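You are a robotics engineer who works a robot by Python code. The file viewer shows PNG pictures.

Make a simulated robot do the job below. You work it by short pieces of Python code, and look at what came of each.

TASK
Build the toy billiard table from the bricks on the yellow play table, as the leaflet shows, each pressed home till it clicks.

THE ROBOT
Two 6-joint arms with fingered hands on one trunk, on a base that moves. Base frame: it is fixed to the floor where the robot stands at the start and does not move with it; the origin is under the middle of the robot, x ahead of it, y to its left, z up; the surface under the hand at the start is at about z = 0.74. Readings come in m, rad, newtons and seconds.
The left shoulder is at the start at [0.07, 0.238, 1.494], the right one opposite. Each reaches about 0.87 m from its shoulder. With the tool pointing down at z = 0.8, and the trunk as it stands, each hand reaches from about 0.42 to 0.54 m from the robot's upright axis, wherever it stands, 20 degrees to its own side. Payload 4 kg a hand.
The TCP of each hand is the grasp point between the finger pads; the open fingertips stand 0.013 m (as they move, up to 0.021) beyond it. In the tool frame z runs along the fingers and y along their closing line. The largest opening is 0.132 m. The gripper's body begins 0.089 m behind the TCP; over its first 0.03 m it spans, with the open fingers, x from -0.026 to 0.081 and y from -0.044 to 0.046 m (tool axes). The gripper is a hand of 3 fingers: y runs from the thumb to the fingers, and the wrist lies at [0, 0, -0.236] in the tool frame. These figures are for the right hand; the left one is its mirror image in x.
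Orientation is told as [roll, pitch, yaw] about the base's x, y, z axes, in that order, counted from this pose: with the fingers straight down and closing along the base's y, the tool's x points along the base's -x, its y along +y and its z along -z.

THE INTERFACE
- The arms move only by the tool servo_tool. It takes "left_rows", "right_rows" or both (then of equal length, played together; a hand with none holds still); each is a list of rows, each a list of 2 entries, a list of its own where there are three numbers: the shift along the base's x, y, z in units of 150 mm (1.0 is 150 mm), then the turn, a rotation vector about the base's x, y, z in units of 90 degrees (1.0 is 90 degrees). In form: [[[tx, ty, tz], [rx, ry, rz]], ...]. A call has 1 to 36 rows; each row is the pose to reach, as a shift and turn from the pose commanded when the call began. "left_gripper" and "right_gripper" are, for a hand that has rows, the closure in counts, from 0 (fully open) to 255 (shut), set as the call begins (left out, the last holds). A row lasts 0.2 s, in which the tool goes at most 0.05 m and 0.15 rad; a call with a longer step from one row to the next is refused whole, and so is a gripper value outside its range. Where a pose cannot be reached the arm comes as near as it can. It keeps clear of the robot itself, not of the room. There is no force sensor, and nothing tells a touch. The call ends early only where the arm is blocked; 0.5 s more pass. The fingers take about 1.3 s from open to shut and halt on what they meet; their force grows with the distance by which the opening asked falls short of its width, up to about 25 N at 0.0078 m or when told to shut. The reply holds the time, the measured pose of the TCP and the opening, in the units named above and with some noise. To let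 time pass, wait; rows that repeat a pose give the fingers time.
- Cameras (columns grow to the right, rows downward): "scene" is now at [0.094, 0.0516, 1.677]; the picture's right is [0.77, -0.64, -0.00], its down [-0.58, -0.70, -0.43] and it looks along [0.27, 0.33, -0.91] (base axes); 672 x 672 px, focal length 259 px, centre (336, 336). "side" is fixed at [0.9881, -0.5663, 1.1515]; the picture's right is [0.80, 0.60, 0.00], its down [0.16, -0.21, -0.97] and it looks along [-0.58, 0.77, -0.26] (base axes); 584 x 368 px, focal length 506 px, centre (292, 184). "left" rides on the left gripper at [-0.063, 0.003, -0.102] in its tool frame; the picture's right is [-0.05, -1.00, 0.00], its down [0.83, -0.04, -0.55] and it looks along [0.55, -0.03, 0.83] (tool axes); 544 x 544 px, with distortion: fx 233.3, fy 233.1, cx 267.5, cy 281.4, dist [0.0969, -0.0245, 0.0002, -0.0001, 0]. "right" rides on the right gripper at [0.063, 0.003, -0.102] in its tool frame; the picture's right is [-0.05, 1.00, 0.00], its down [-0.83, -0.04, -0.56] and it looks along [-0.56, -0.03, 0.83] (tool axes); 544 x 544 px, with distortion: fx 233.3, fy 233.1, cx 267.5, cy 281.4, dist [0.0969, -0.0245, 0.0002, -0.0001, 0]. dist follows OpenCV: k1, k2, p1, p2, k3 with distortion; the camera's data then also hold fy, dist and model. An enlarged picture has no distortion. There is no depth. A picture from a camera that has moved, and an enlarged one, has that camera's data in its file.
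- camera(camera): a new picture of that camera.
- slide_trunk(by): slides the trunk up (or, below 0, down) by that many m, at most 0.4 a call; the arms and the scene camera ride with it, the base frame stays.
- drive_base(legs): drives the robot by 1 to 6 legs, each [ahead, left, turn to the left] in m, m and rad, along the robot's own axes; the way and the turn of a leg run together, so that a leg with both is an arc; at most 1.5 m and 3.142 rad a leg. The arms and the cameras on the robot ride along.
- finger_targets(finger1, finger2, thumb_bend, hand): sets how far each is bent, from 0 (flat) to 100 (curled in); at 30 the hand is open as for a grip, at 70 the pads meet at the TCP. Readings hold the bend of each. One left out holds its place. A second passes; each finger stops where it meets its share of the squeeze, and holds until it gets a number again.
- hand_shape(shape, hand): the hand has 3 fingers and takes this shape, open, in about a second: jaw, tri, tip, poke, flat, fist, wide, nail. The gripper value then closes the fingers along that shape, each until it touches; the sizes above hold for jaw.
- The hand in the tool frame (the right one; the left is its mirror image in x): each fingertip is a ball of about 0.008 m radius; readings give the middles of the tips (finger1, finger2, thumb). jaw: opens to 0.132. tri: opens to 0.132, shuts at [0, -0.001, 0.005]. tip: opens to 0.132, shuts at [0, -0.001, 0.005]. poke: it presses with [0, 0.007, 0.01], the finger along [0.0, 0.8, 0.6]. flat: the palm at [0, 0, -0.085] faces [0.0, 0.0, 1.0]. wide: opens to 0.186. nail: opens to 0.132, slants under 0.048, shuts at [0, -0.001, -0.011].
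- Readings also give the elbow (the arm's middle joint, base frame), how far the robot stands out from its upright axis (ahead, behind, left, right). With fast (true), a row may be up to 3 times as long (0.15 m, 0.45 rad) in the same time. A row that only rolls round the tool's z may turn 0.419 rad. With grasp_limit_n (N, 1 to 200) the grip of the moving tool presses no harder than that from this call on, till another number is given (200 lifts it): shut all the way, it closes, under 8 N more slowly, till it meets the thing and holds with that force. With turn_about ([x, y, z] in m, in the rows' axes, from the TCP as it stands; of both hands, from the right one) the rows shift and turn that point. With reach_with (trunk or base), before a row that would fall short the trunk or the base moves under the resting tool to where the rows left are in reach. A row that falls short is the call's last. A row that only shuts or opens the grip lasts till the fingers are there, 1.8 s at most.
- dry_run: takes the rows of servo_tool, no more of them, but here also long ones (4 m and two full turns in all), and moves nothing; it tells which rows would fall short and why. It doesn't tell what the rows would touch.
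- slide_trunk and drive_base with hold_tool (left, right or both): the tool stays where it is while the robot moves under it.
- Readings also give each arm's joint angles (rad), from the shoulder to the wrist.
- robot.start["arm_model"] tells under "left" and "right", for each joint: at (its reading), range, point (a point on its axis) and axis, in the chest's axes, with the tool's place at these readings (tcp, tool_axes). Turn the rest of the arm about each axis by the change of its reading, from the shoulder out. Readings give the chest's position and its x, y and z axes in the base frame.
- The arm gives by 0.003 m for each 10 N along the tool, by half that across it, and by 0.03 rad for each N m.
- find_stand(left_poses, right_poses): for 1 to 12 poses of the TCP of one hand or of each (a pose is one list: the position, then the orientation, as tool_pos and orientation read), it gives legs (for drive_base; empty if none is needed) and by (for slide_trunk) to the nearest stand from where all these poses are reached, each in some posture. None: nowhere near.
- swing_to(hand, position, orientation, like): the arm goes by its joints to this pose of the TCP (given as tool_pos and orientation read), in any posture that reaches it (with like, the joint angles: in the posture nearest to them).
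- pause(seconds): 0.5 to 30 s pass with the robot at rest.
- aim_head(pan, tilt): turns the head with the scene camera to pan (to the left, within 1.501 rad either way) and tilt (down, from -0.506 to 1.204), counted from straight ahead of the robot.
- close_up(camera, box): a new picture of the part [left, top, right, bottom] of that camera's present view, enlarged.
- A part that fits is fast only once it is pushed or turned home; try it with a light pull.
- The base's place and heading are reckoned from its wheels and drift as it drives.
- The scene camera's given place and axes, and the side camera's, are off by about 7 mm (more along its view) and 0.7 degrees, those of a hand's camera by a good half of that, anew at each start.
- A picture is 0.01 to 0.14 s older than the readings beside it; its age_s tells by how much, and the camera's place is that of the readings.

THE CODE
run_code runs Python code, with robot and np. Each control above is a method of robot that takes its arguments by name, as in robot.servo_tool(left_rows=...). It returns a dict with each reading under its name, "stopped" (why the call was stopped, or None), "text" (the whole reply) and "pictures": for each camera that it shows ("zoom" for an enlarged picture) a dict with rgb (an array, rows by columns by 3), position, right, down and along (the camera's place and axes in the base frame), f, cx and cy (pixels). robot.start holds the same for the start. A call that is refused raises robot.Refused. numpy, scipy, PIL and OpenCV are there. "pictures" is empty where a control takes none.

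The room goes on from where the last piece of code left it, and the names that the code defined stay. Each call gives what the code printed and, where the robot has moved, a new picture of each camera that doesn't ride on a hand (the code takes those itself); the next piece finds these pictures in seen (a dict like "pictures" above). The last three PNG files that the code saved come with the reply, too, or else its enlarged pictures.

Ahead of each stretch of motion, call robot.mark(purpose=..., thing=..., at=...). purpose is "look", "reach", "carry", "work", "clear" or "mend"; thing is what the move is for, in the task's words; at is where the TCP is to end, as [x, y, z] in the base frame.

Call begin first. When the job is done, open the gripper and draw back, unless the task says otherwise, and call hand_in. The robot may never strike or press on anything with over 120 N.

Request:
begin()

```text
The code runs in /workdir/runs/start0.
time_s: 0.0
left_tool_pos: [0.3624, 0.5015, 1.0694]
left_orientation: [-0.002, 0.003, 0.0]
left_finger_gap: 0.1319
left_shape: jaw
left_bend: [30.0, 30.0, 30.0]
left_fingertips: [[-0.012, 0.0741, 0.0051], [0.0127, 0.0741, 0.0052], [0.0002, -0.0747, 0.0037]]
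left_joint angles: [-0.436, 1.395, 0.0, 1.836, -1.859, 1.196, -1.29]
left_elbow: [0.0724, 0.5539, 1.4311]
right_tool_pos: [0.4316, -0.2366, 0.9026]
right_orientation: [-0.001, 0.002, 0.001]
right_finger_gap: 0.1319
right_shape: jaw
right_bend: [30.0, 30.0, 30.0]
right_fingertips: [[0.0119, 0.0736, 0.0056], [-0.0123, 0.0743, 0.0049], [-0.0005, -0.0757, 0.0042]]
right_joint angles: [0.051, 0.0, 0.0, 1.499, 0.0, -1.548, -1.571]
right_elbow: [0.1162, -0.2347, 1.1767]
trunk travel left (down, up): [-0.94, 0.0]
robot x, y, heading: [0.0013, -0.0015, -0.005]
stands out: [0.47, 0.235, 0.621, 0.322]
chest position: [0.0027, 0.0014, 1.4938]
chest axes: [[1.0, 0.0, -0.0016], [0.0, 1.0, -0.0012], [0.0016, 0.0012, 1.0]]
head pan, tilt: [0.878, 1.129]
at 0 s; pictures: scene, side
```

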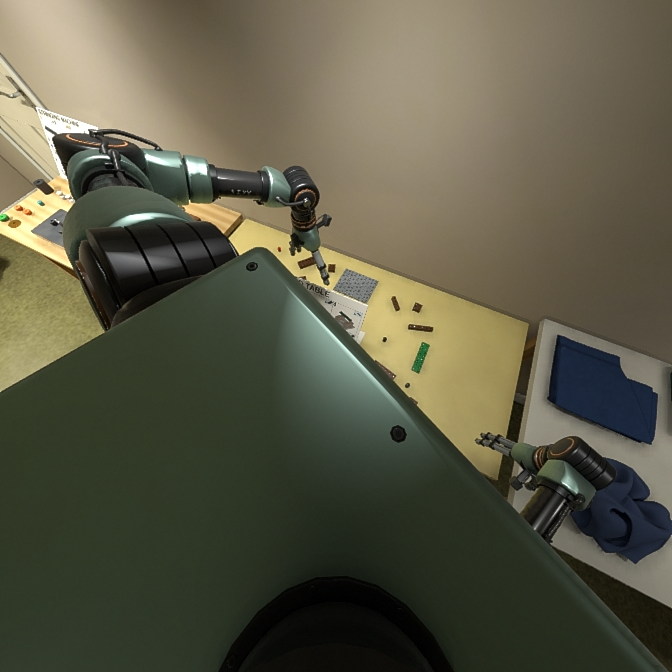

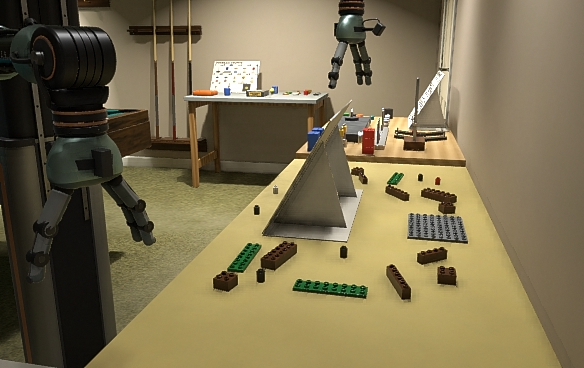

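```python
from PIL import Image
import json
print(robot.start.keys())
print(robot.start["arm_model"])
def save(p,name): Image.fromarray(np.asarray(p['rgb']).astype(np.uint8)).save(name)
r=robot.close_up(camera="scene",box=[250,220,450,420]); save(r['pictures']['zoom'],'z1.png'); print({k:v for k,v in r['pictures']['zoom'].items() if k!='rgb'}, r['pictures']['zoom']['rgb'].shape)
r=robot.camera(camera="left"); save(r['pictures']['left'],'l.png'); print({k:v for k,v in r['pictures']['left'].items() if k!='rgb'})
r=robot.camera(camera="right"); save(r['pictures']['right'],'r.png'); print({k:v for k,v in r['pictures']['right'].items() if k!='rgb'})
```

```text
dict_keys(['stopped', 'text', 'time_s', 'left_tool_pos', 'left_orientation', 'left_finger_gap', 'left_shape', 'left_bend', 'left_fingertips', 'left_joint angles', 'left_elbow', 'right_tool_pos', 'right_orientation', 'right_finger_gap', 'right_shape', 'right_bend', 'right_fingertips', 'right_joint angles', 'right_elbow', 'trunk travel left (down, up)', 'robot x, y, heading', 'stands out', 'chest position', 'chest axes', 'head pan, tilt', 'pictures', 'arm_model'])
{'left': {'at': [-0.43563, 1.39417, 0.0, 1.83591, -1.85878, 1.19607, -1.28997], 'range': [[-1.15192, 2.96706], [-0.40143, 2.56563], [0.0, 0.0], [0.03491, 2.51327], [-2.86234, 2.86234], [-2.00713, 2.00713], [-3.00197, 3.00197]], 'point': [[0.0675, 0.1661, 0.0007], [0.0675, 0.2359, 0.0008], [0.0604, 0.3306, -0.0144], [0.071, 0.5516, -0.0625], [0.1663, 0.554, -0.1072], [0.3583, 0.4988, -0.1853], [0.3584, 0.4988, -0.2403]], 'axis': [[0.0, -1.0, -0.0012], [0.9073, 0.0005, -0.4206], [0.0, 0.0, 0.0], [-0.414, -0.1747, -0.8933], [-0.8949, 0.2575, 0.3644], [0.2771, 0.9608, 0.0017], [-0.002, -0.0011, 1.0]], 'slides': [False, False, False, False, False, False, False], 'tcp':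 [0.3588, 0.499, -0.4217], 'tool_axes': [[-1.0, 0.0, -0.002], [0.0, 1.0, 0.0011], [0.002, 0.0011, -1.0]]}, 'right': {'at': [0.05079, 0.00052, 0.0, 1.49871, 0.00052, -1.54898, -1.5708], 'range': [[-1.15192, 2.96706], [-0.40143, 2.56563], [0.0, 0.0], [0.03491, 2.51327], [-2.86234, 2.86234], [-2.00713, 2.00713], [-3.00197, 3.00197]], 'point': [[0.0675, -0.1696, 0.0004], [0.0675, -0.2394, 0.0003], [0.0726, -0.2393, -0.0958], [0.1142, -0.2392, -0.3183], [0.2146, -0.2392, -0.3501], [0.4291, -0.2392, -0.3543], [0.4292, -0.2391, -0.4093]], 'axis': [[0.0, -1.0, -0.0012], [-0.9986, 0.0001, -0.0524], [0.0, 0.0, 0.0], [0.0, -1.0, -0.0007], [0.9998, 0.0, -0.0195], [0.0, -1.0, -0.0012], [0.0023, 0.0012, -1.0]], 'slides': [False, False, False, False, False, False, False], 'tcp': [0.4296, -0.2389, -0.5907], 'tool_axes': [[-1.0, 0.0, -0.0023], [0.0, 1.0, 0.0012], [0.0023, 0.0012, -1.0]]}}
{'position': array([0.094 , 0.0516, 1.677 ]), 'right': array([ 7.690e-01, -6.392e-01, -5.000e-04]), 'down': array([-0.5787, -0.6958, -0.4255]), 'along': array([ 0.2716,  0.3275, -0.905 ]), 'f': 870.9, 'cx': 289.0, 'cy': 389.8, 'age_s': 0.03} (672, 672, 3)
{'position': array([0.4248, 0.506 , 1.1724]), 'right': array([ 0.0534, -0.9985,  0.0012]), 'down': array([-0.8306, -0.0438,  0.5551]), 'along': array([-0.5543, -0.0306, -0.8318]), 'f': 233.3, 'cx': 267.5, 'cy': 281.4, 'fy': 233.1, 'dist': array([ 0.0969, -0.0245,  0.0002, -0.0001,  0.    ]), 'model': 'radial', 'age_s': 0.039}
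{'position': array([ 0.3696, -0.2315,  1.003 ]), 'right': array([ 0.0523,  0.9986, -0.0024]), 'down': array([ 0.8314, -0.0421,  0.5541]), 'along': array([ 0.5532, -0.031 , -0.8324]), 'f': 233.3, 'cx': 267.5, 'cy': 281.4, 'fy': 233.1, 'dist': array([ 0.0969, -0.0245,  0.0002, -0.0001,  0.    ]), 'model': 'radial', 'age_s': 0.053}
at 0 s; pictures: z1.png, l.png, r.png
```

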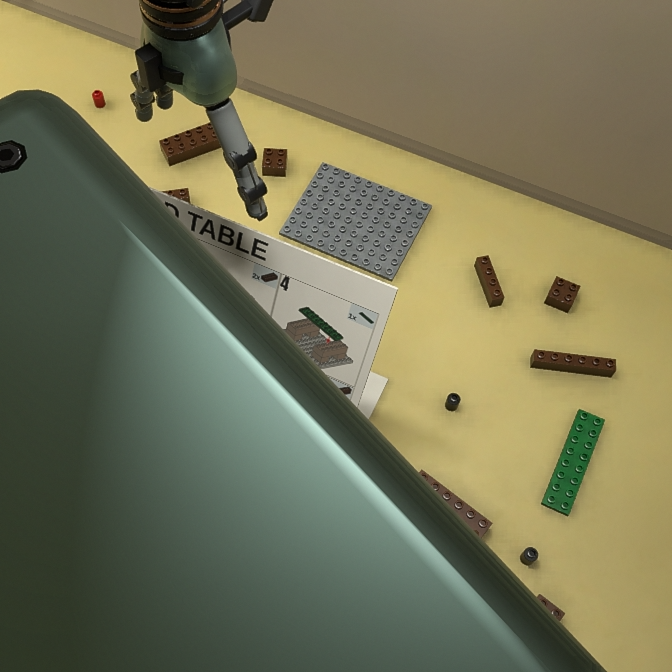

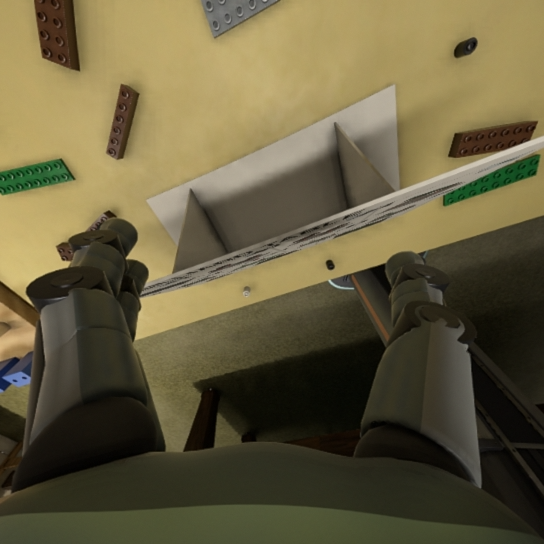

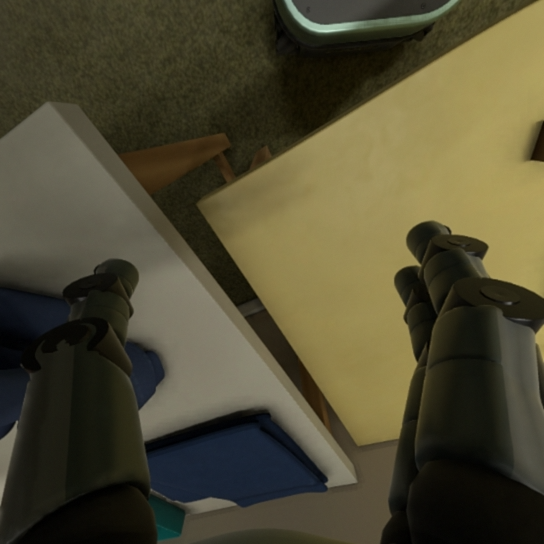

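```python
import cv2
def ray(p,u,v):
    if 'dist' in p and p.get('dist') is not None:
        K=np.array([[p['f'],0,p['cx']],[0,p.get('fy',p['f']),p['cy']],[0,0,1]])
        x,y=cv2.undistortPoints(np.array([[[u,v]]],float),K,np.array(p['dist'],float))[0,0]
    else:
        x,y=(u-p['cx'])/p['f'],(v-p['cy'])/p['f']
    d=x*np.array(p['right'])+y*np.array(p['down'])+np.array(p['along'])
    return np.array(p['position']),d/np.linalg.norm(d)
def bp(p,u,v,z=0.74):
    o,d=ray(p,u,v); return o+d*(z-o[2])/d[2]
def proj(p,X):
    X=np.atleast_2d(X)-np.array(p['position'])
    c=np.stack([X@np.array(p['right']),X@np.array(p['down']),X@np.array(p['along'])],1)
    x=c[:,0]/c[:,2];y=c[:,1]/c[:,2]
    if 'dist' in p and p.get('dist') is not None:
        k1,k2,p1,p2,k3=p['dist'];r2=x*x+y*y;s=1+k1*r2+k2*r2*r2+k3*r2**3
        x,y=x*s+2*p1*x*y+p2*(r2+2*x*x),y*s+p1*(r2+2*y*y)+2*p2*x*y
    return np.stack([x*p['f']+p['cx'],y*p.get('fy',p['f'])+p['cy']],1)
def tri(obs):
    A=np.zeros((3,3));b=np.zeros(3)
    for p,u,v in obs:
        o,d=ray(p,u,v);M=np.eye(3)-np.outer(d,d);A+=M;b+=M@o
    return np.linalg.solve(A,b)
S0=robot.start['pictures']['scene'];D0=robot.start['pictures']['side']
for n,(u,v) in dict(fr=(528,323),nr=(498,480),fl=(243,218),plate=(357,285),leafTR=(368,306)).items(): print(n,bp(S0,u,v).round(3))
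for n,(u,v) in dict(a=(87,367),b=(297,160),c=(467,167),d=(558,367),s1=(262,236),s2=(347,240),s3=(362,190),plate=(437,228)).items(): print(n,bp(D0,u,v).round(3))
z1=robot.close_up(camera="side",box=[200,220,380,320])['pictures']['zoom']; save(z1,'z1.png')
z2=robot.close_up(camera="side",box=[340,150,490,250])['pictures']['zoom']; save(z2,'z2.png')
z3=robot.close_up(camera="side",box=[230,90,400,250])['pictures']['zoom']; save(z3,'z3.png')
```

```text
fr [ 1.016 -0.066  0.74 ]
nr [ 0.447 -0.325  0.74 ]
fl [0.435 1.203 0.74 ]
plate [0.605 0.522 0.74 ]
leafTR [0.569 0.412 0.74 ]
a [ 0.417 -0.26   0.74 ]
b [-0.119  0.944  0.74 ]
c [0.435 1.214 0.74 ]
d [0.92  0.117 0.74 ]
s1 [0.291 0.252 0.74 ]
s2 [0.457 0.346 0.74 ]
s3 [0.284 0.724 0.74 ]
plate [0.588 0.54  0.74 ]
at 0 s; pictures: z1.png, z2.png, z3.png
```

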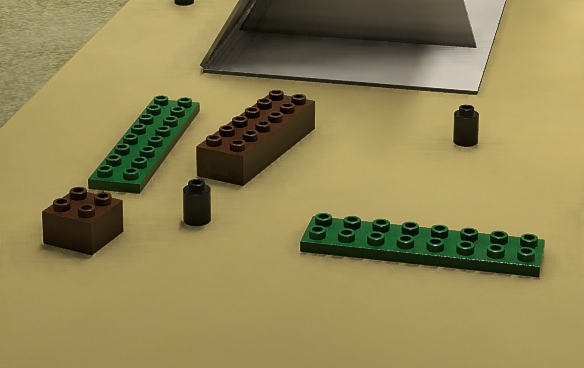

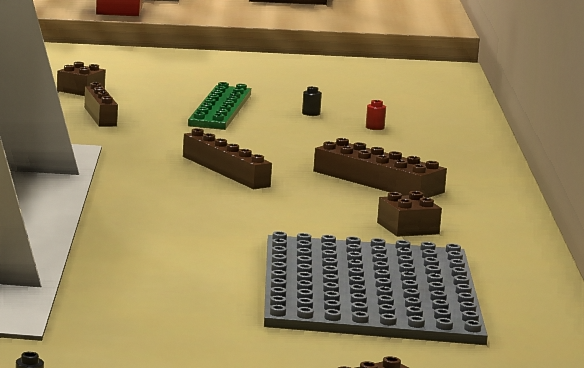

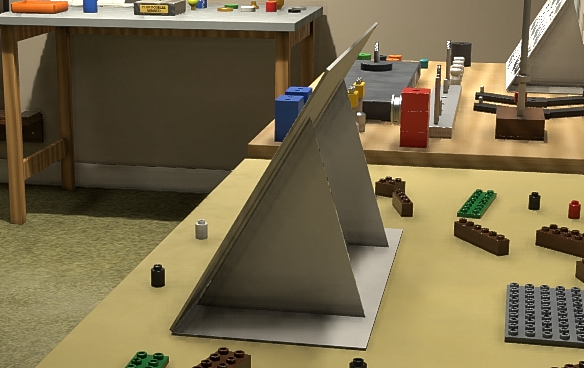

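```python
import time
z1=robot.close_up(camera="side",box=[0,130,300,368])['pictures']['zoom']; save(z1,'z1.png')
z2=robot.close_up(camera="right",box=[180,0,544,240])['pictures']['zoom']; save(z2,'z2.png')
z3=robot.close_up(camera="left",box=[100,200,500,500])['pictures']['zoom']; save(z3,'z3.png')
for u,v in [(260,248),(300,285),(340,325),(380,370),(420,412),(470,470),(520,520),(600,600)]:
    o,d=ray(S0,u,v); print(u,v,bp(S0,u,v).round(3), (d/-d[2]).round(3))
```

```text
260 248 [0.393 0.977 0.74 ] [ 0.319  0.988 -1.   ]
300 285 [0.412 0.683 0.74 ] [ 0.339  0.674 -1.   ]
340 325 [0.419 0.418 0.74 ] [ 0.347  0.391 -1.   ]
380 370 [0.412 0.176 0.74 ] [ 0.34   0.133 -1.   ]
420 412 [ 0.413 -0.025  0.74 ] [ 0.341 -0.081 -1.   ]
470 470 [ 0.402 -0.25   0.74 ] [ 0.329 -0.322 -1.   ]
520 520 [ 0.41 -0.43  0.74] [ 0.337 -0.514 -1.   ]
600 600 [ 0.42  -0.671  0.74 ] [ 0.348 -0.771 -1.   ]
at 0 s; pictures: z1.png, z2.png, z3.png
```

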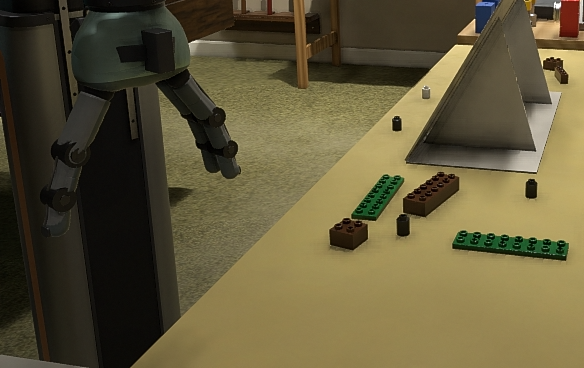

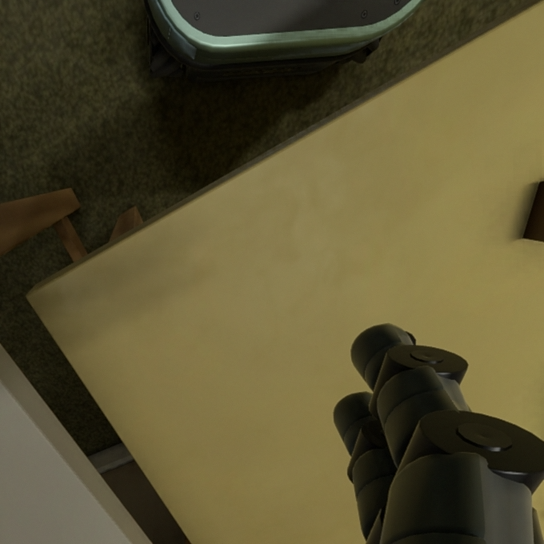

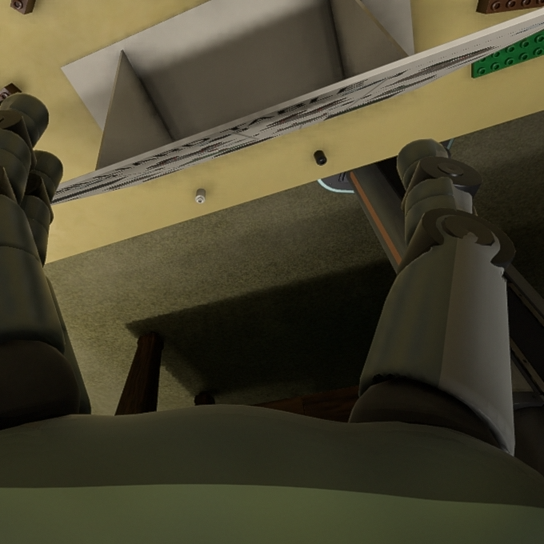

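```python
zs=robot.close_up(camera="scene",box=[250,220,450,420])['pictures']['zoom']
print('leaflet TR',tri([(zs,397,288),(z3s:=robot.close_up(camera="side",box=[230,90,400,250])['pictures']['zoom'],328,70)]))
L0=robot.camera(camera="left")['pictures']['left']; R0=robot.camera(camera="right")['pictures']['right']
print('stand back corners',bp(L0,396,84),bp(L0,147,200), bp(z3s,366,348), bp(z3s,402,229), bp(z3s,171,332))
for z in (0.15,0.25,0.35):
    print(z,[bp(z2,u,v,z).round(3).tolist() for u,v in [(150,5),(185,50),(230,62),(350,42),(400,22),(420,2)]])
print('legs',[bp(R0,u,v,0).round(3).tolist() for u,v in [(228,140),(266,150)]])
print('table edge',[bp(R0,u,v).round(3).tolist() for u,v in [(197,203),(400,95),(540,0),(360,445)]],[bp(L0,u,v).round(3).tolist() for u,v in [(140,338),(380,265),(540,203)]])
zz=robot.close_up(camera="side",box=[395,200,480,254])['pictures']['zoom']; save(zz,'z1.png')
zz2=robot.close_up(camera="scene",box=[325,255,390,320])['pictures']['zoom']; save(zz2,'z2.png')
zz3=robot.close_up(camera="scene",box=[310,285,380,355])['pictures']['zoom']; save(zz3,'z3.png')
```

```text
leaflet TR [0.43299275 0.30865293 1.00788838]
stand back corners [0.46993519 0.33213225 0.74      ] [0.29768812 0.71107972 0.74      ] [0.46165497 0.33928373 0.74      ] [0.28328901 0.72959784 0.74      ] [0.28476272 0.26040565 0.74      ]
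0.15 [[0.154, -0.202, 0.15], [0.209, -0.145, 0.15], [0.227, -0.069, 0.15], [0.213, 0.126, 0.15], [0.194, 0.201, 0.15], [0.173, 0.225, 0.15]]
0.25 [[0.179, -0.205, 0.25], [0.227, -0.155, 0.25], [0.244, -0.088, 0.25], [0.232, 0.084, 0.25], [0.215, 0.15, 0.25], [0.196, 0.171, 0.25]]
0.35 [[0.204, -0.209, 0.35], [0.246, -0.165, 0.35], [0.261, -0.107, 0.35], [0.25, 0.042, 0.35], [0.235, 0.099, 0.35], [0.219, 0.118, 0.35]]
legs [[0.418, -0.379, 0.0], [0.455, -0.244, 0.0]]
table edge [[0.438, -0.313, 0.74], [0.36, -0.119, 0.74], [0.313, -0.035, 0.74], [1.012, -0.05, 0.74]] [[-0.055, 0.807, 0.74], [0.19, 0.258, 0.74], [0.322, 0.034, 0.74]]
at 0 s; pictures: z1.png, z2.png, z3.png
```

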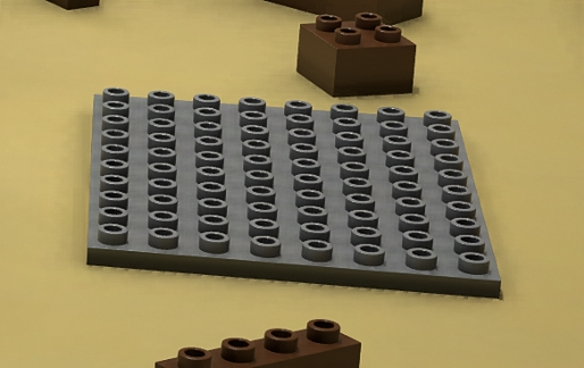

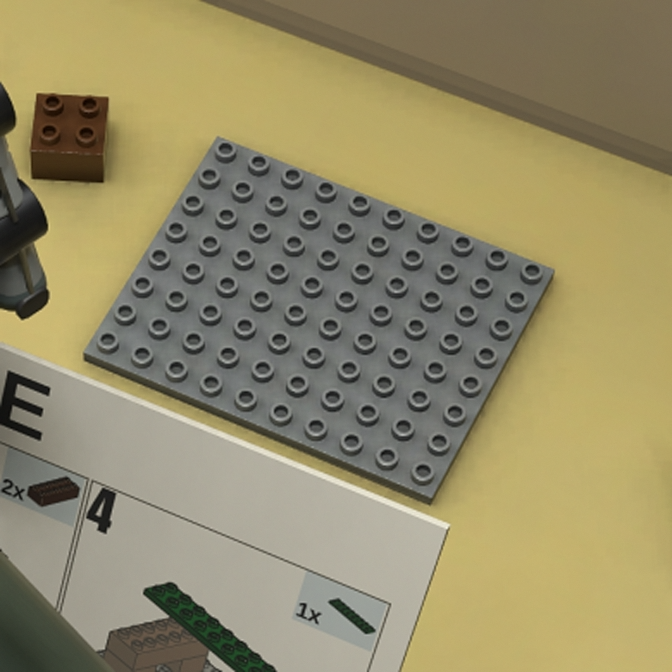

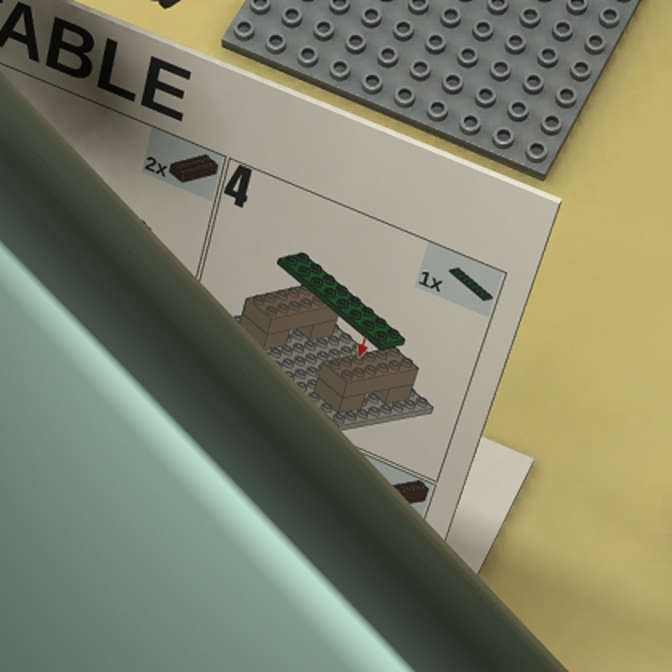

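```python
from scipy.spatial.transform import Rotation as Rot
from scipy.optimize import least_squares
AM=robot.start['arm_model']
def fk(hand,q):
    m=AM[hand];R=np.eye(3);t=np.zeros(3);pts=[]
    for i in range(7):
        p=np.array(m['point'][i]);a=np.array(m['axis'][i]);pts.append(R@p+t)
        if np.linalg.norm(a)<.5: continue
        Ri=Rot.from_rotvec(a/np.linalg.norm(a)*(q[i]-m['at'][i])).as_matrix()
        t=t+R@(p-Ri@p);R=R@Ri
    return R@np.array(m['tcp'])+t,R@np.array(m['tool_axes']).T,np.array(pts)
print(fk('right',np.zeros(7)));print(fk('left',np.zeros(7)))
# table frame
a=np.array([0.438,-0.313]);b=np.array([-0.055,0.807]);et=(b-a)/np.linalg.norm(b-a);en=np.array([et[1],-et[0]]);print(en,np.arctan2(en[1],en[0]),a@en)
def nt(P): return np.array([P[:2]@en,P[:2]@et]).round(3)
parts0=dict(b22a=(225,281),gA=(245,257),b26a=(279,254),k1=(261,275),gB=(330,288),k2=(343,252),b16a=(398,281),b14a=(432,255),b22b=(447,275),plate=(437,228),b22c=(447,208),b26b=(438,195),b16b=(398,193),red=(437,181),k3=(420,177),gC=(396,179),b14b=(366,178),b22d=(361,171),k4=(257,210),white=(276,190))
for k,(u,v) in parts0.items(): print(k,nt(bp(D0,u,v,0.745 if k[0] in 'gp' else 0.752)))
print('leaf',nt(np.array([0.433,0.309])),nt(np.array([0.285,0.26])),nt(np.array([0.298,0.711])))
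for u,v in [(118,330),(18,330),(106,250),(5,250)]:
    o,d=ray(D0,u,v);dd=d[:2]/np.linalg.norm(d[:2]);s=-o[:2]@dd;print(u,v,(o[:2]+s*dd).round(3))
```

```text
(array([ 0.06905472, -0.23832958, -0.87225503]), array([[-4.54344048e-05,  9.99999135e-01,  1.78001519e-03],
       [ 1.00000189e+00,  4.04841680e-05,  1.23044233e-03],
       [ 1.23036252e-03,  1.78006165e-03, -1.00000102e+00]]), array([[ 6.75000000e-02, -1.69600000e-01,  4.00000000e-04],
       [ 6.74991755e-02, -2.39400000e-01,  3.00020942e-04],
       [ 6.77137774e-02, -2.39249796e-01, -9.59349071e-02],
       [ 9.79642222e-02, -2.39030931e-01, -3.20259856e-01],
       [ 6.83094337e-02, -2.38930618e-01, -4.21314215e-01],
       [ 6.86781096e-02, -2.38671679e-01, -6.35854857e-01],
       [ 6.87495088e-02, -2.38570006e-01, -6.90854898e-01]]))
(array([ 0.06885462,  0.23686444, -0.87166525]), array([[ 1.29363728e-04,  9.99999227e-01,  1.65520063e-03],
       [ 1.00000133e+00, -1.33471712e-04,  1.15278169e-03],
       [ 1.15299668e-03,  1.65504454e-03, -1.00000057e+00]]), array([[ 0.0675    ,  0.1661    ,  0.0007    ],
       [ 0.06749315,  0.2359    ,  0.00079848],
       [ 0.06764045,  0.23603499, -0.09537584],
       [ 0.09794462,  0.23631764, -0.31976066],
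       [ 0.06820964,  0.23637428, -0.42076446],
       [ 0.06847002,  0.23656822, -0.63526515],
       [ 0.06855391,  0.23669252, -0.69026503]]))
[0.91525477 0.40287554] 0.414656472166173 0.2747815471697404
b22a [ 0.375 -0.144]
gA [ 0.371 -0.02 ]
b26a [ 0.438 -0.005]
k1 [ 0.43  -0.106]
gB [ 0.559 -0.115]
k2 [0.562 0.034]
b16a [ 0.674 -0.075]
b14a [0.737 0.059]
b22b [ 0.76 -0.03]
plate [0.754 0.243]
b22c [0.785 0.384]
b26b [0.768 0.502]
b16b [0.658 0.497]
red [0.772 0.661]
k3 [0.721 0.701]
gC [0.646 0.685]
b14b [0.554 0.649]
b22d [0.529 0.74 ]
k4 [0.312 0.257]
white [0.312 0.449]
leaf [0.521 0.108] [0.366 0.123] [0.559 0.531]
118 330 [0.023 0.037]
18 330 [-0.059 -0.147]
106 250 [0.019 0.031]
5 250 [-0.059 -0.147]
at 0 s; pictures: none, as the robot has not moved
```

```python
def gam(p,g=0.5):
    a=np.asarray(p['rgb']).astype(float)/255; return Image.fromarray((255*a**g).astype(np.uint8))
z1=robot.close_up(camera="right",box=[170,40,400,230])['pictures']['zoom']; gam(z1).save('z1.png')
z2=robot.close_up(camera="scene",box=[430,300,600,520])['pictures']['zoom']; gam(z2).save('z2.png')
z3=robot.close_up(camera="side",box=[90,60,350,224])['pictures']['zoom']; gam(z3,.7).save('z3.png')
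def w(n,t,z): return [*(n*en+t*et),z]
print(robot.find_stand(left_poses=[w(0.80,0.2,0.76)+[0,0,0.415],w(0.77,0.66,0.76)+[0,0,0.415]],right_poses=[w(0.80,0.3,0.76)+[0,0,0.415],w(0.76,-0.03,0.76)+[0,0,0.415]])['text'])
```

```text
legs: None
by: None
at 0 s; pictures: scene, side, z1.png, z2.png, z3.png
```

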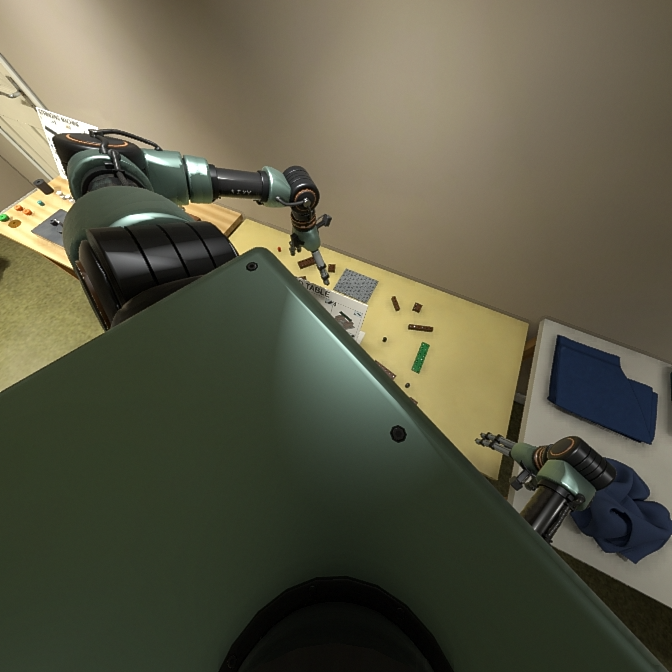

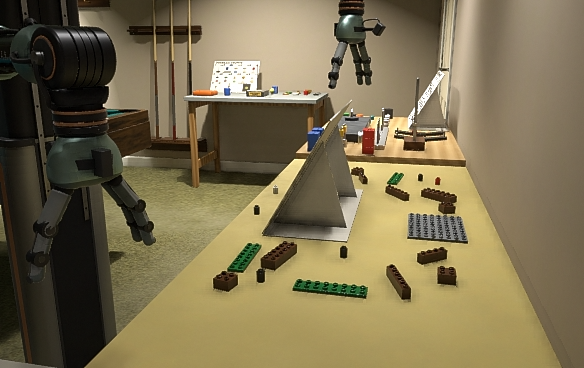

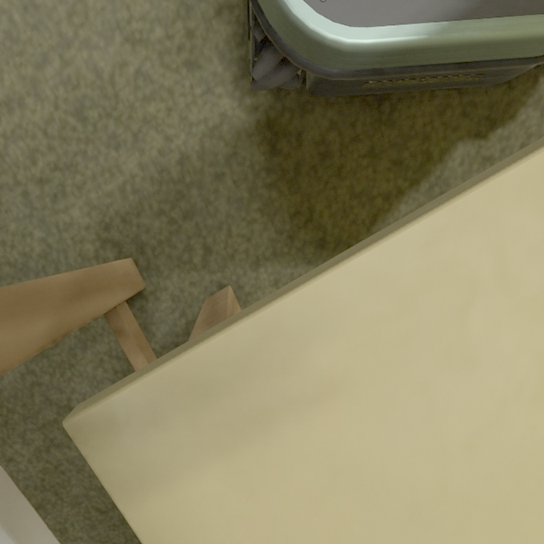

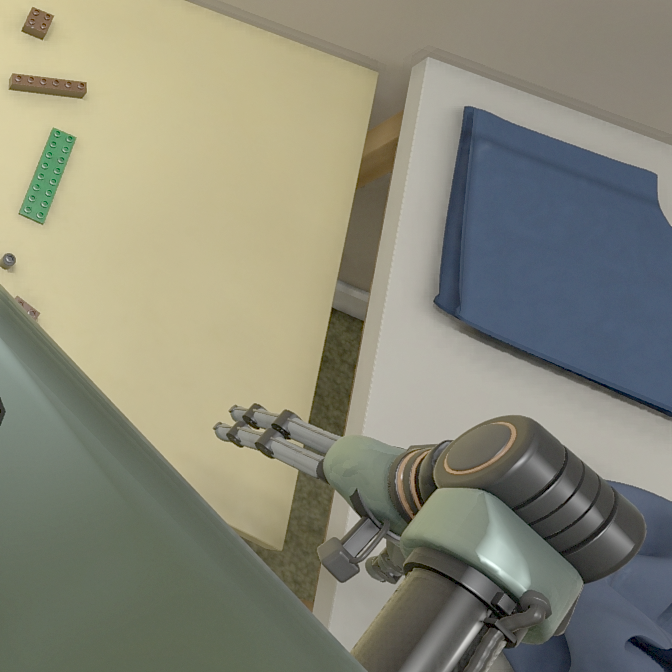

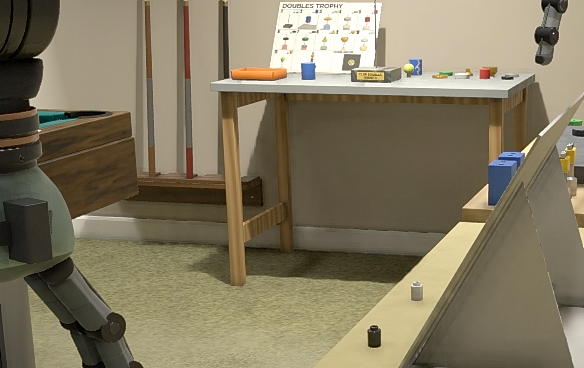

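```python
for kw in [dict(left_poses=[w(0.754,0.243,0.76)+[0,0,0.415]]),dict(right_poses=[w(0.754,0.243,0.76)+[0,0,0.415]]),
           dict(left_poses=[w(0.754,0.243,0.76)+[0,0,0.415]],right_poses=[w(0.754,0.243,0.76)+[0,0,0.415]]),
           dict(left_poses=[w(0.77,0.66,0.76)+[0,0,0.415]],right_poses=[w(0.76,-0.03,0.76)+[0,0,0.415]]),
           dict(left_poses=[w(0.80,0.2,0.76)+[0,0,0.415]]),
           dict(left_poses=[w(0.80,0.2,0.76)+[0,0,0.415],w(0.77,0.66,0.76)+[0,0,0.415]]),
           dict(right_poses=[w(0.80,0.3,0.76)+[0,0,0.415],w(0.76,-0.03,0.76)+[0,0,0.415]])]:
    r=robot.find_stand(**kw); print(r['text'].replace('\n',' | '))
```

```text
legs: [[0.15, 0.0, 0.0]] | by: -0.3
legs: [[0.15, 0.225, 0.0], [0.0, 0.0, 1.047]] | by: -0.2
legs: None | by: None
legs: [[0.15, 0.3, 0.0], [0.0, 0.0, 0.262]] | by: -0.3
legs: [[0.15, 0.075, 0.0]] | by: -0.3
legs: [[0.15, 0.3, 0.0]] | by: -0.2
legs: [[0.075, 0.525, 0.0], [0.0, 0.0, 0.524]] | by: -0.3
at 0 s; pictures: scene, side
```

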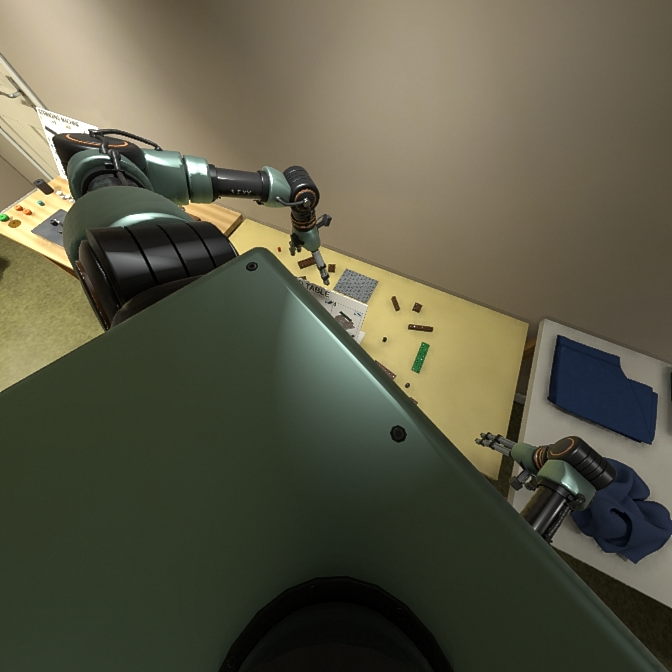

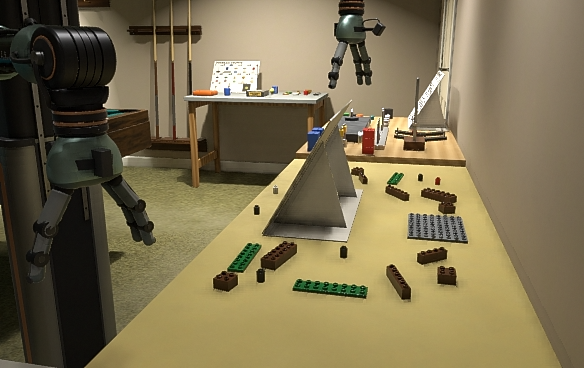

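```python
def R2(a): return np.array([[np.cos(a),-np.sin(a)],[np.sin(a),np.cos(a)]])
TH=0.415
D=0.04*en+0.13*et
v=R2(-TH/2)@D/np.sinc(TH/2/np.pi)
robot.mark(purpose="look",thing="leaflet",at=w(0.47,-0.107,0.90))
r=robot.drive_base(legs=[[float(v[0]),float(v[1]),TH]])
r=robot.aim_head(pan=0.0,tilt=1.1); print(r['text'])
print({k:v for k,v in r['pictures']['scene'].items() if k!='rgb'})
```

```text
time_s: 3.9
left_tool_pos: [0.116, 0.742, 1.0689]
left_orientation: [-0.001, 0.002, 0.41]
left_finger_gap: 0.1319
left_shape: jaw
left_bend: [30.0, 30.0, 30.0]
left_fingertips: [[-0.012, 0.0741, 0.0051], [0.0127, 0.0741, 0.0052], [0.0002, -0.0747, 0.0037]]
left_joint angles: [-0.431, 1.389, 0.0, 1.834, -1.861, 1.203, -1.293]
left_elbow: [-0.1695, 0.6737, 1.4284]
right_tool_pos: [0.4762, 0.0914, 0.9023]
right_orientation: [-0.002, 0.002, 0.409]
right_finger_gap: 0.1319
right_shape: jaw
right_bend: [30.0, 30.0, 30.0]
right_fingertips: [[0.0119, 0.0736, 0.0056], [-0.0123, 0.0743, 0.0049], [-0.0005, -0.0757, 0.0042]]
right_joint angles: [0.052, 0.0, 0.0, 1.497, 0.0, -1.55, -1.571]
right_elbow: [0.1849, -0.0346, 1.1767]
trunk travel left (down, up): [-0.94, 0.0]
robot x, y, heading: [-0.0163, 0.1361, 0.41]
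stands out: [0.47, 0.269, 0.62, 0.323]
chest position: [-0.0143, 0.1393, 1.4939]
chest axes: [[0.9168, 0.3993, -0.0017], [-0.3993, 0.9168, -0.0011], [0.0011, 0.0017, 1.0]]
head pan, tilt: [-0.002, 1.1]
Traceback (most recent call last):
  File "code8", line 9, in <module>
    print({k:v for k,v in r['pictures']['scene'].items() if k!='rgb'})
                          ~~~~~~~~~~~~~^^^^^^^^^
KeyError: 'scene'
at 4 s; pictures: scene, side
```

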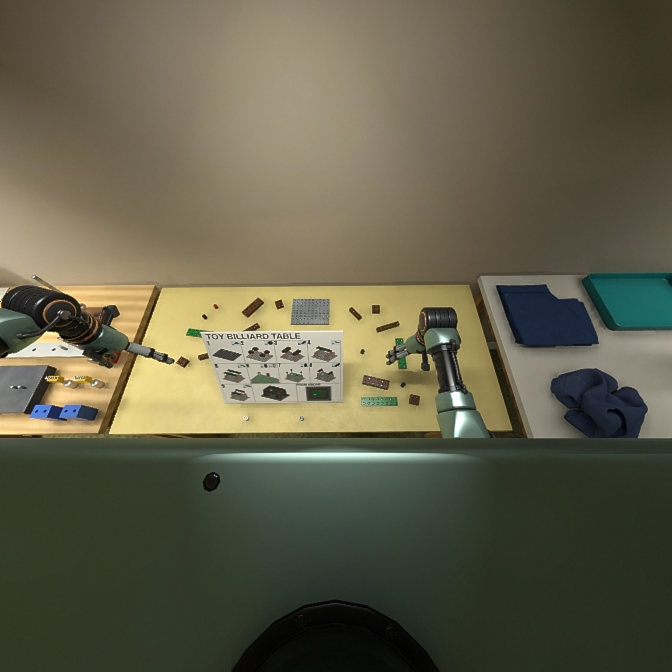

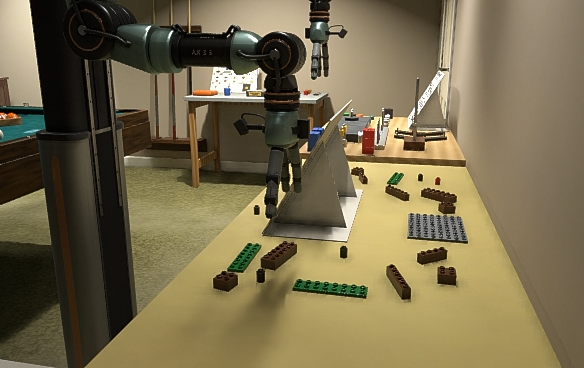

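```python
S1=seen['scene']; print({k:v for k,v in S1.items() if k!='rgb'})
def zoom(cam,box,name=None,up=1):
    p=robot.close_up(camera=cam,box=[float(b) for b in box])['pictures']['zoom']
    if name:
        im=Image.fromarray(np.asarray(p['rgb']).astype(np.uint8))
        if up!=1: im=im.resize((int(im.width*up),int(im.height*up)),Image.LANCZOS)
        im.save(name)
    return p
za=zoom('scene',[198,292,350,444],'z1.png',1.6)
zb=zoom('scene',[205,330,285,410],'z2.png',1.6)
zc=zoom('scene',[268,330,348,410],'z3.png',1.6)
```

```text
{'position': array([0.0938, 0.1863, 1.679 ]), 'right': array([ 0.398 , -0.9174,  0.0011]), 'down': array([-0.8176, -0.3552, -0.4532]), 'along': array([ 0.4161,  0.1795, -0.8914]), 'f': 259.2, 'cx': 336.0, 'cy': 336.0, 'age_s': 0.041}
at 4 s; pictures: z1.png, z2.png, z3.png
```

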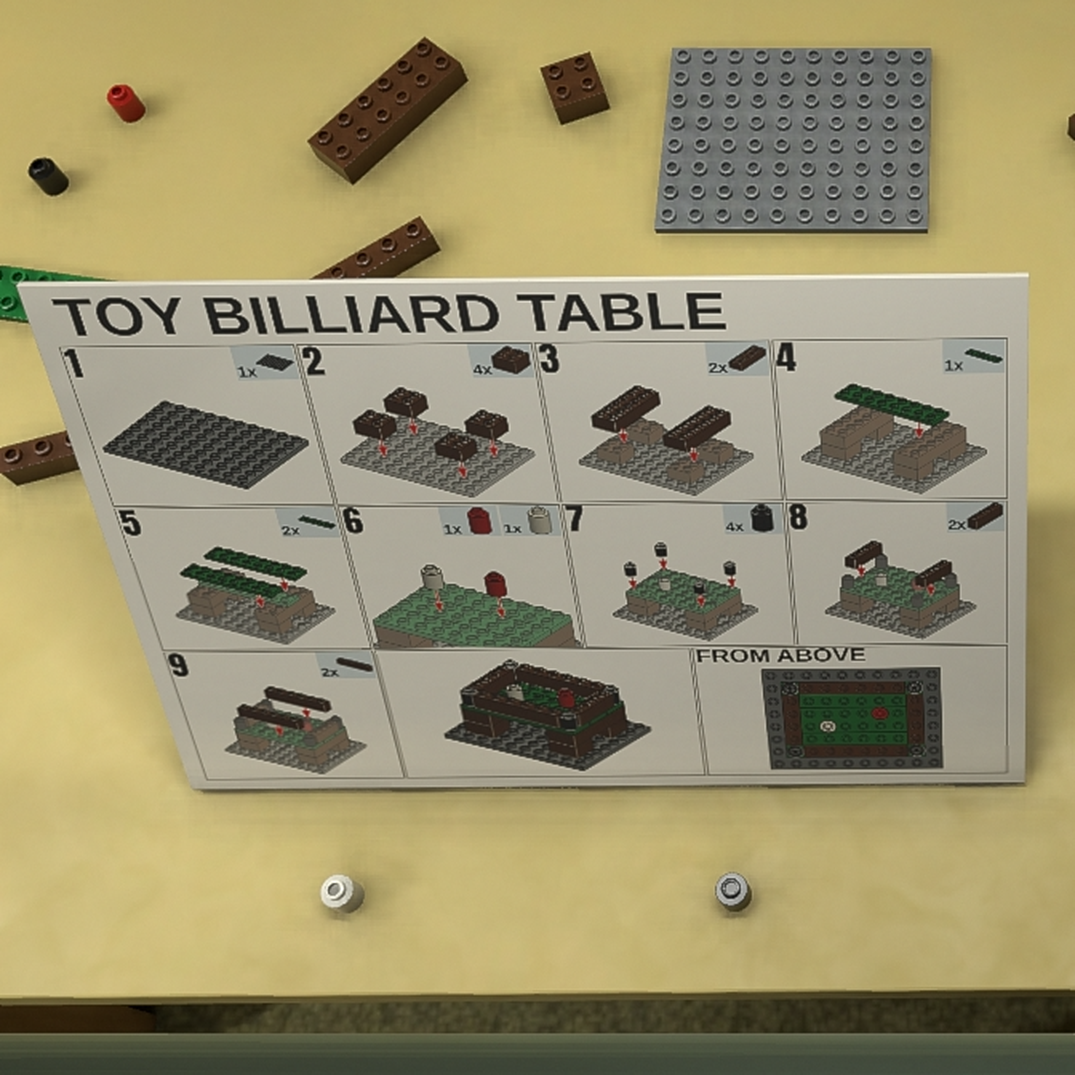

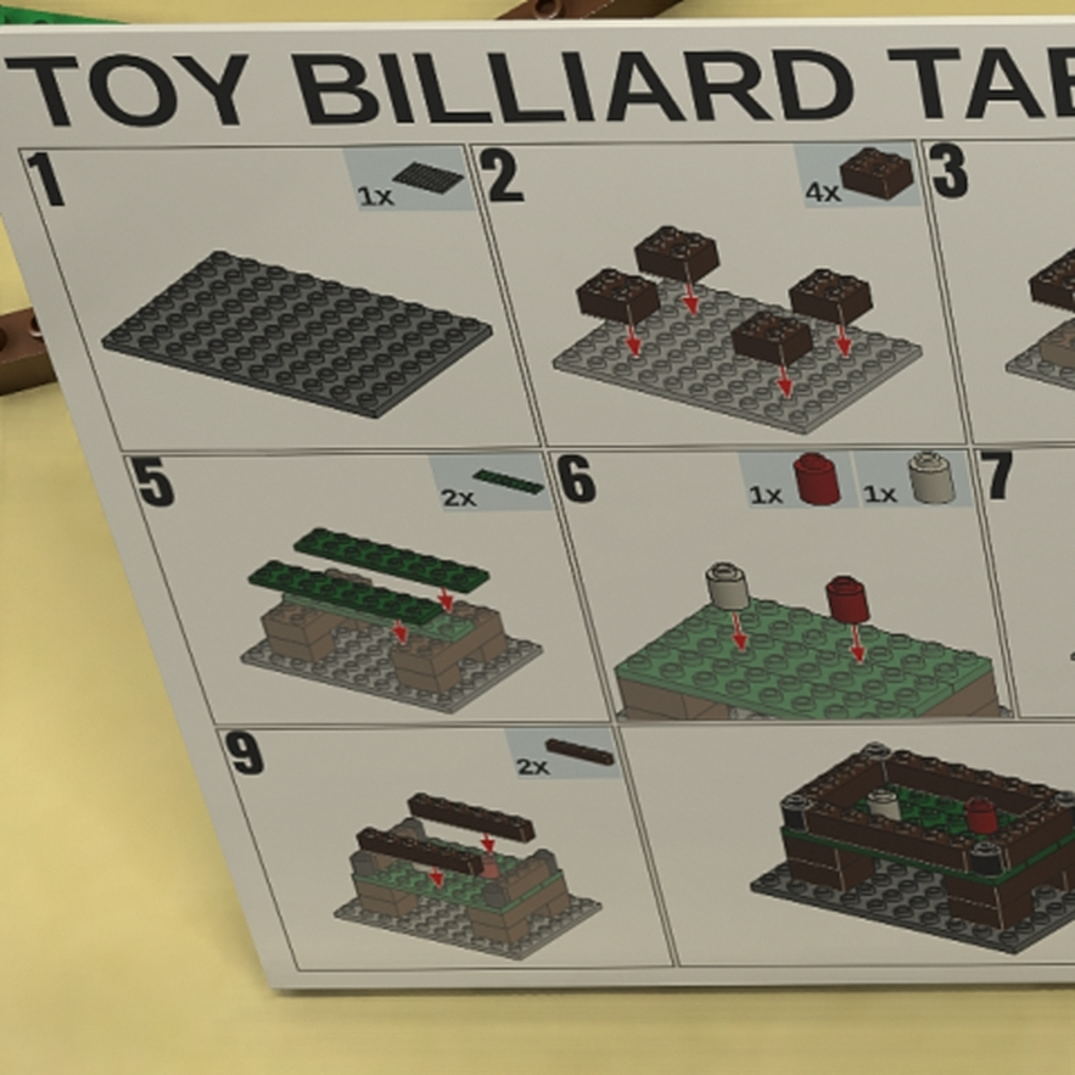

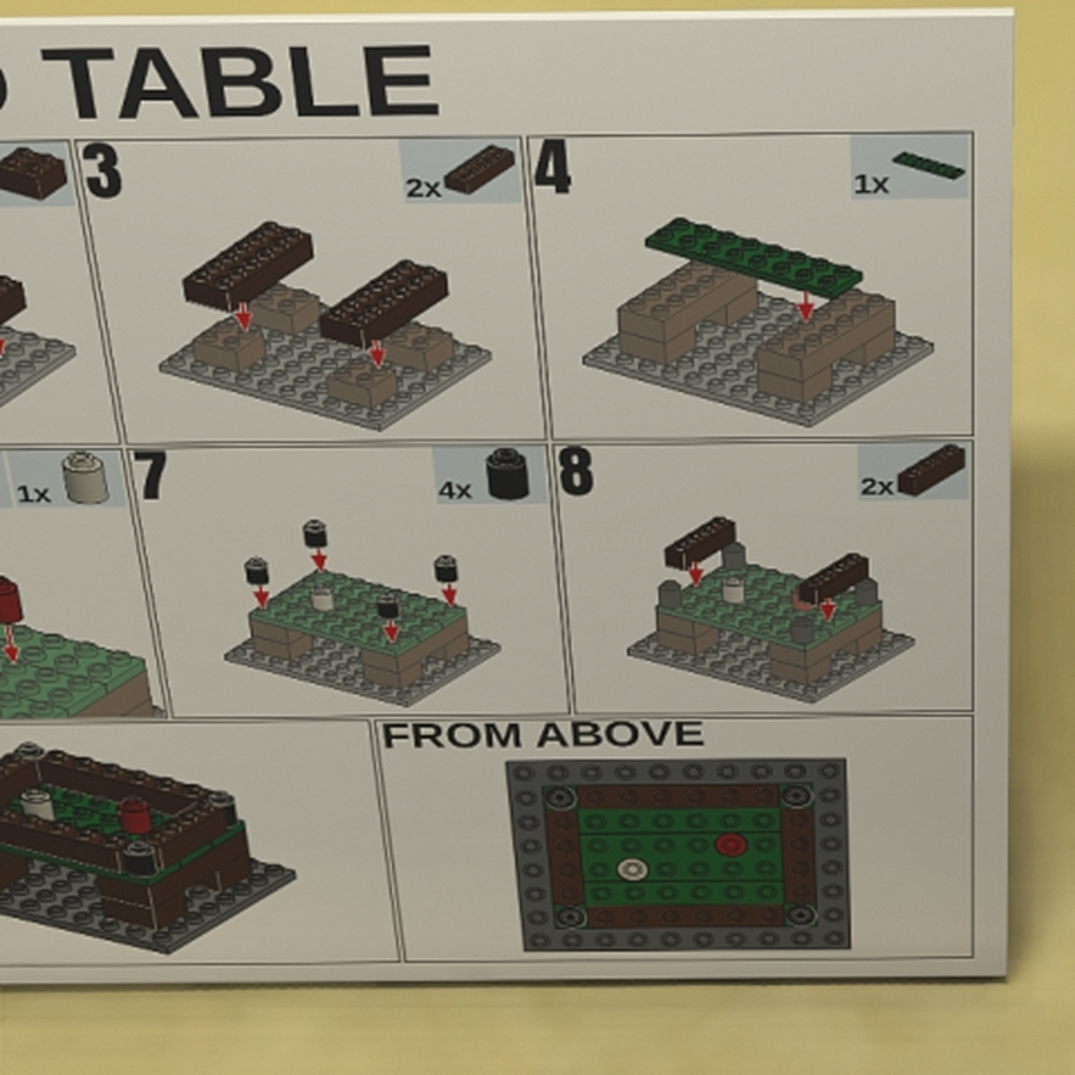

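```python
za=zoom('scene',[298,378,340,420],'z1.png',1.6)
zb=zoom('scene',[170,285,290,405],'z2.png',1.6)
zc=zoom('scene',[320,290,440,410],'z3.png',1.6)
```

```text
at 4 s; pictures: z1.png, z2.png, z3.png
```

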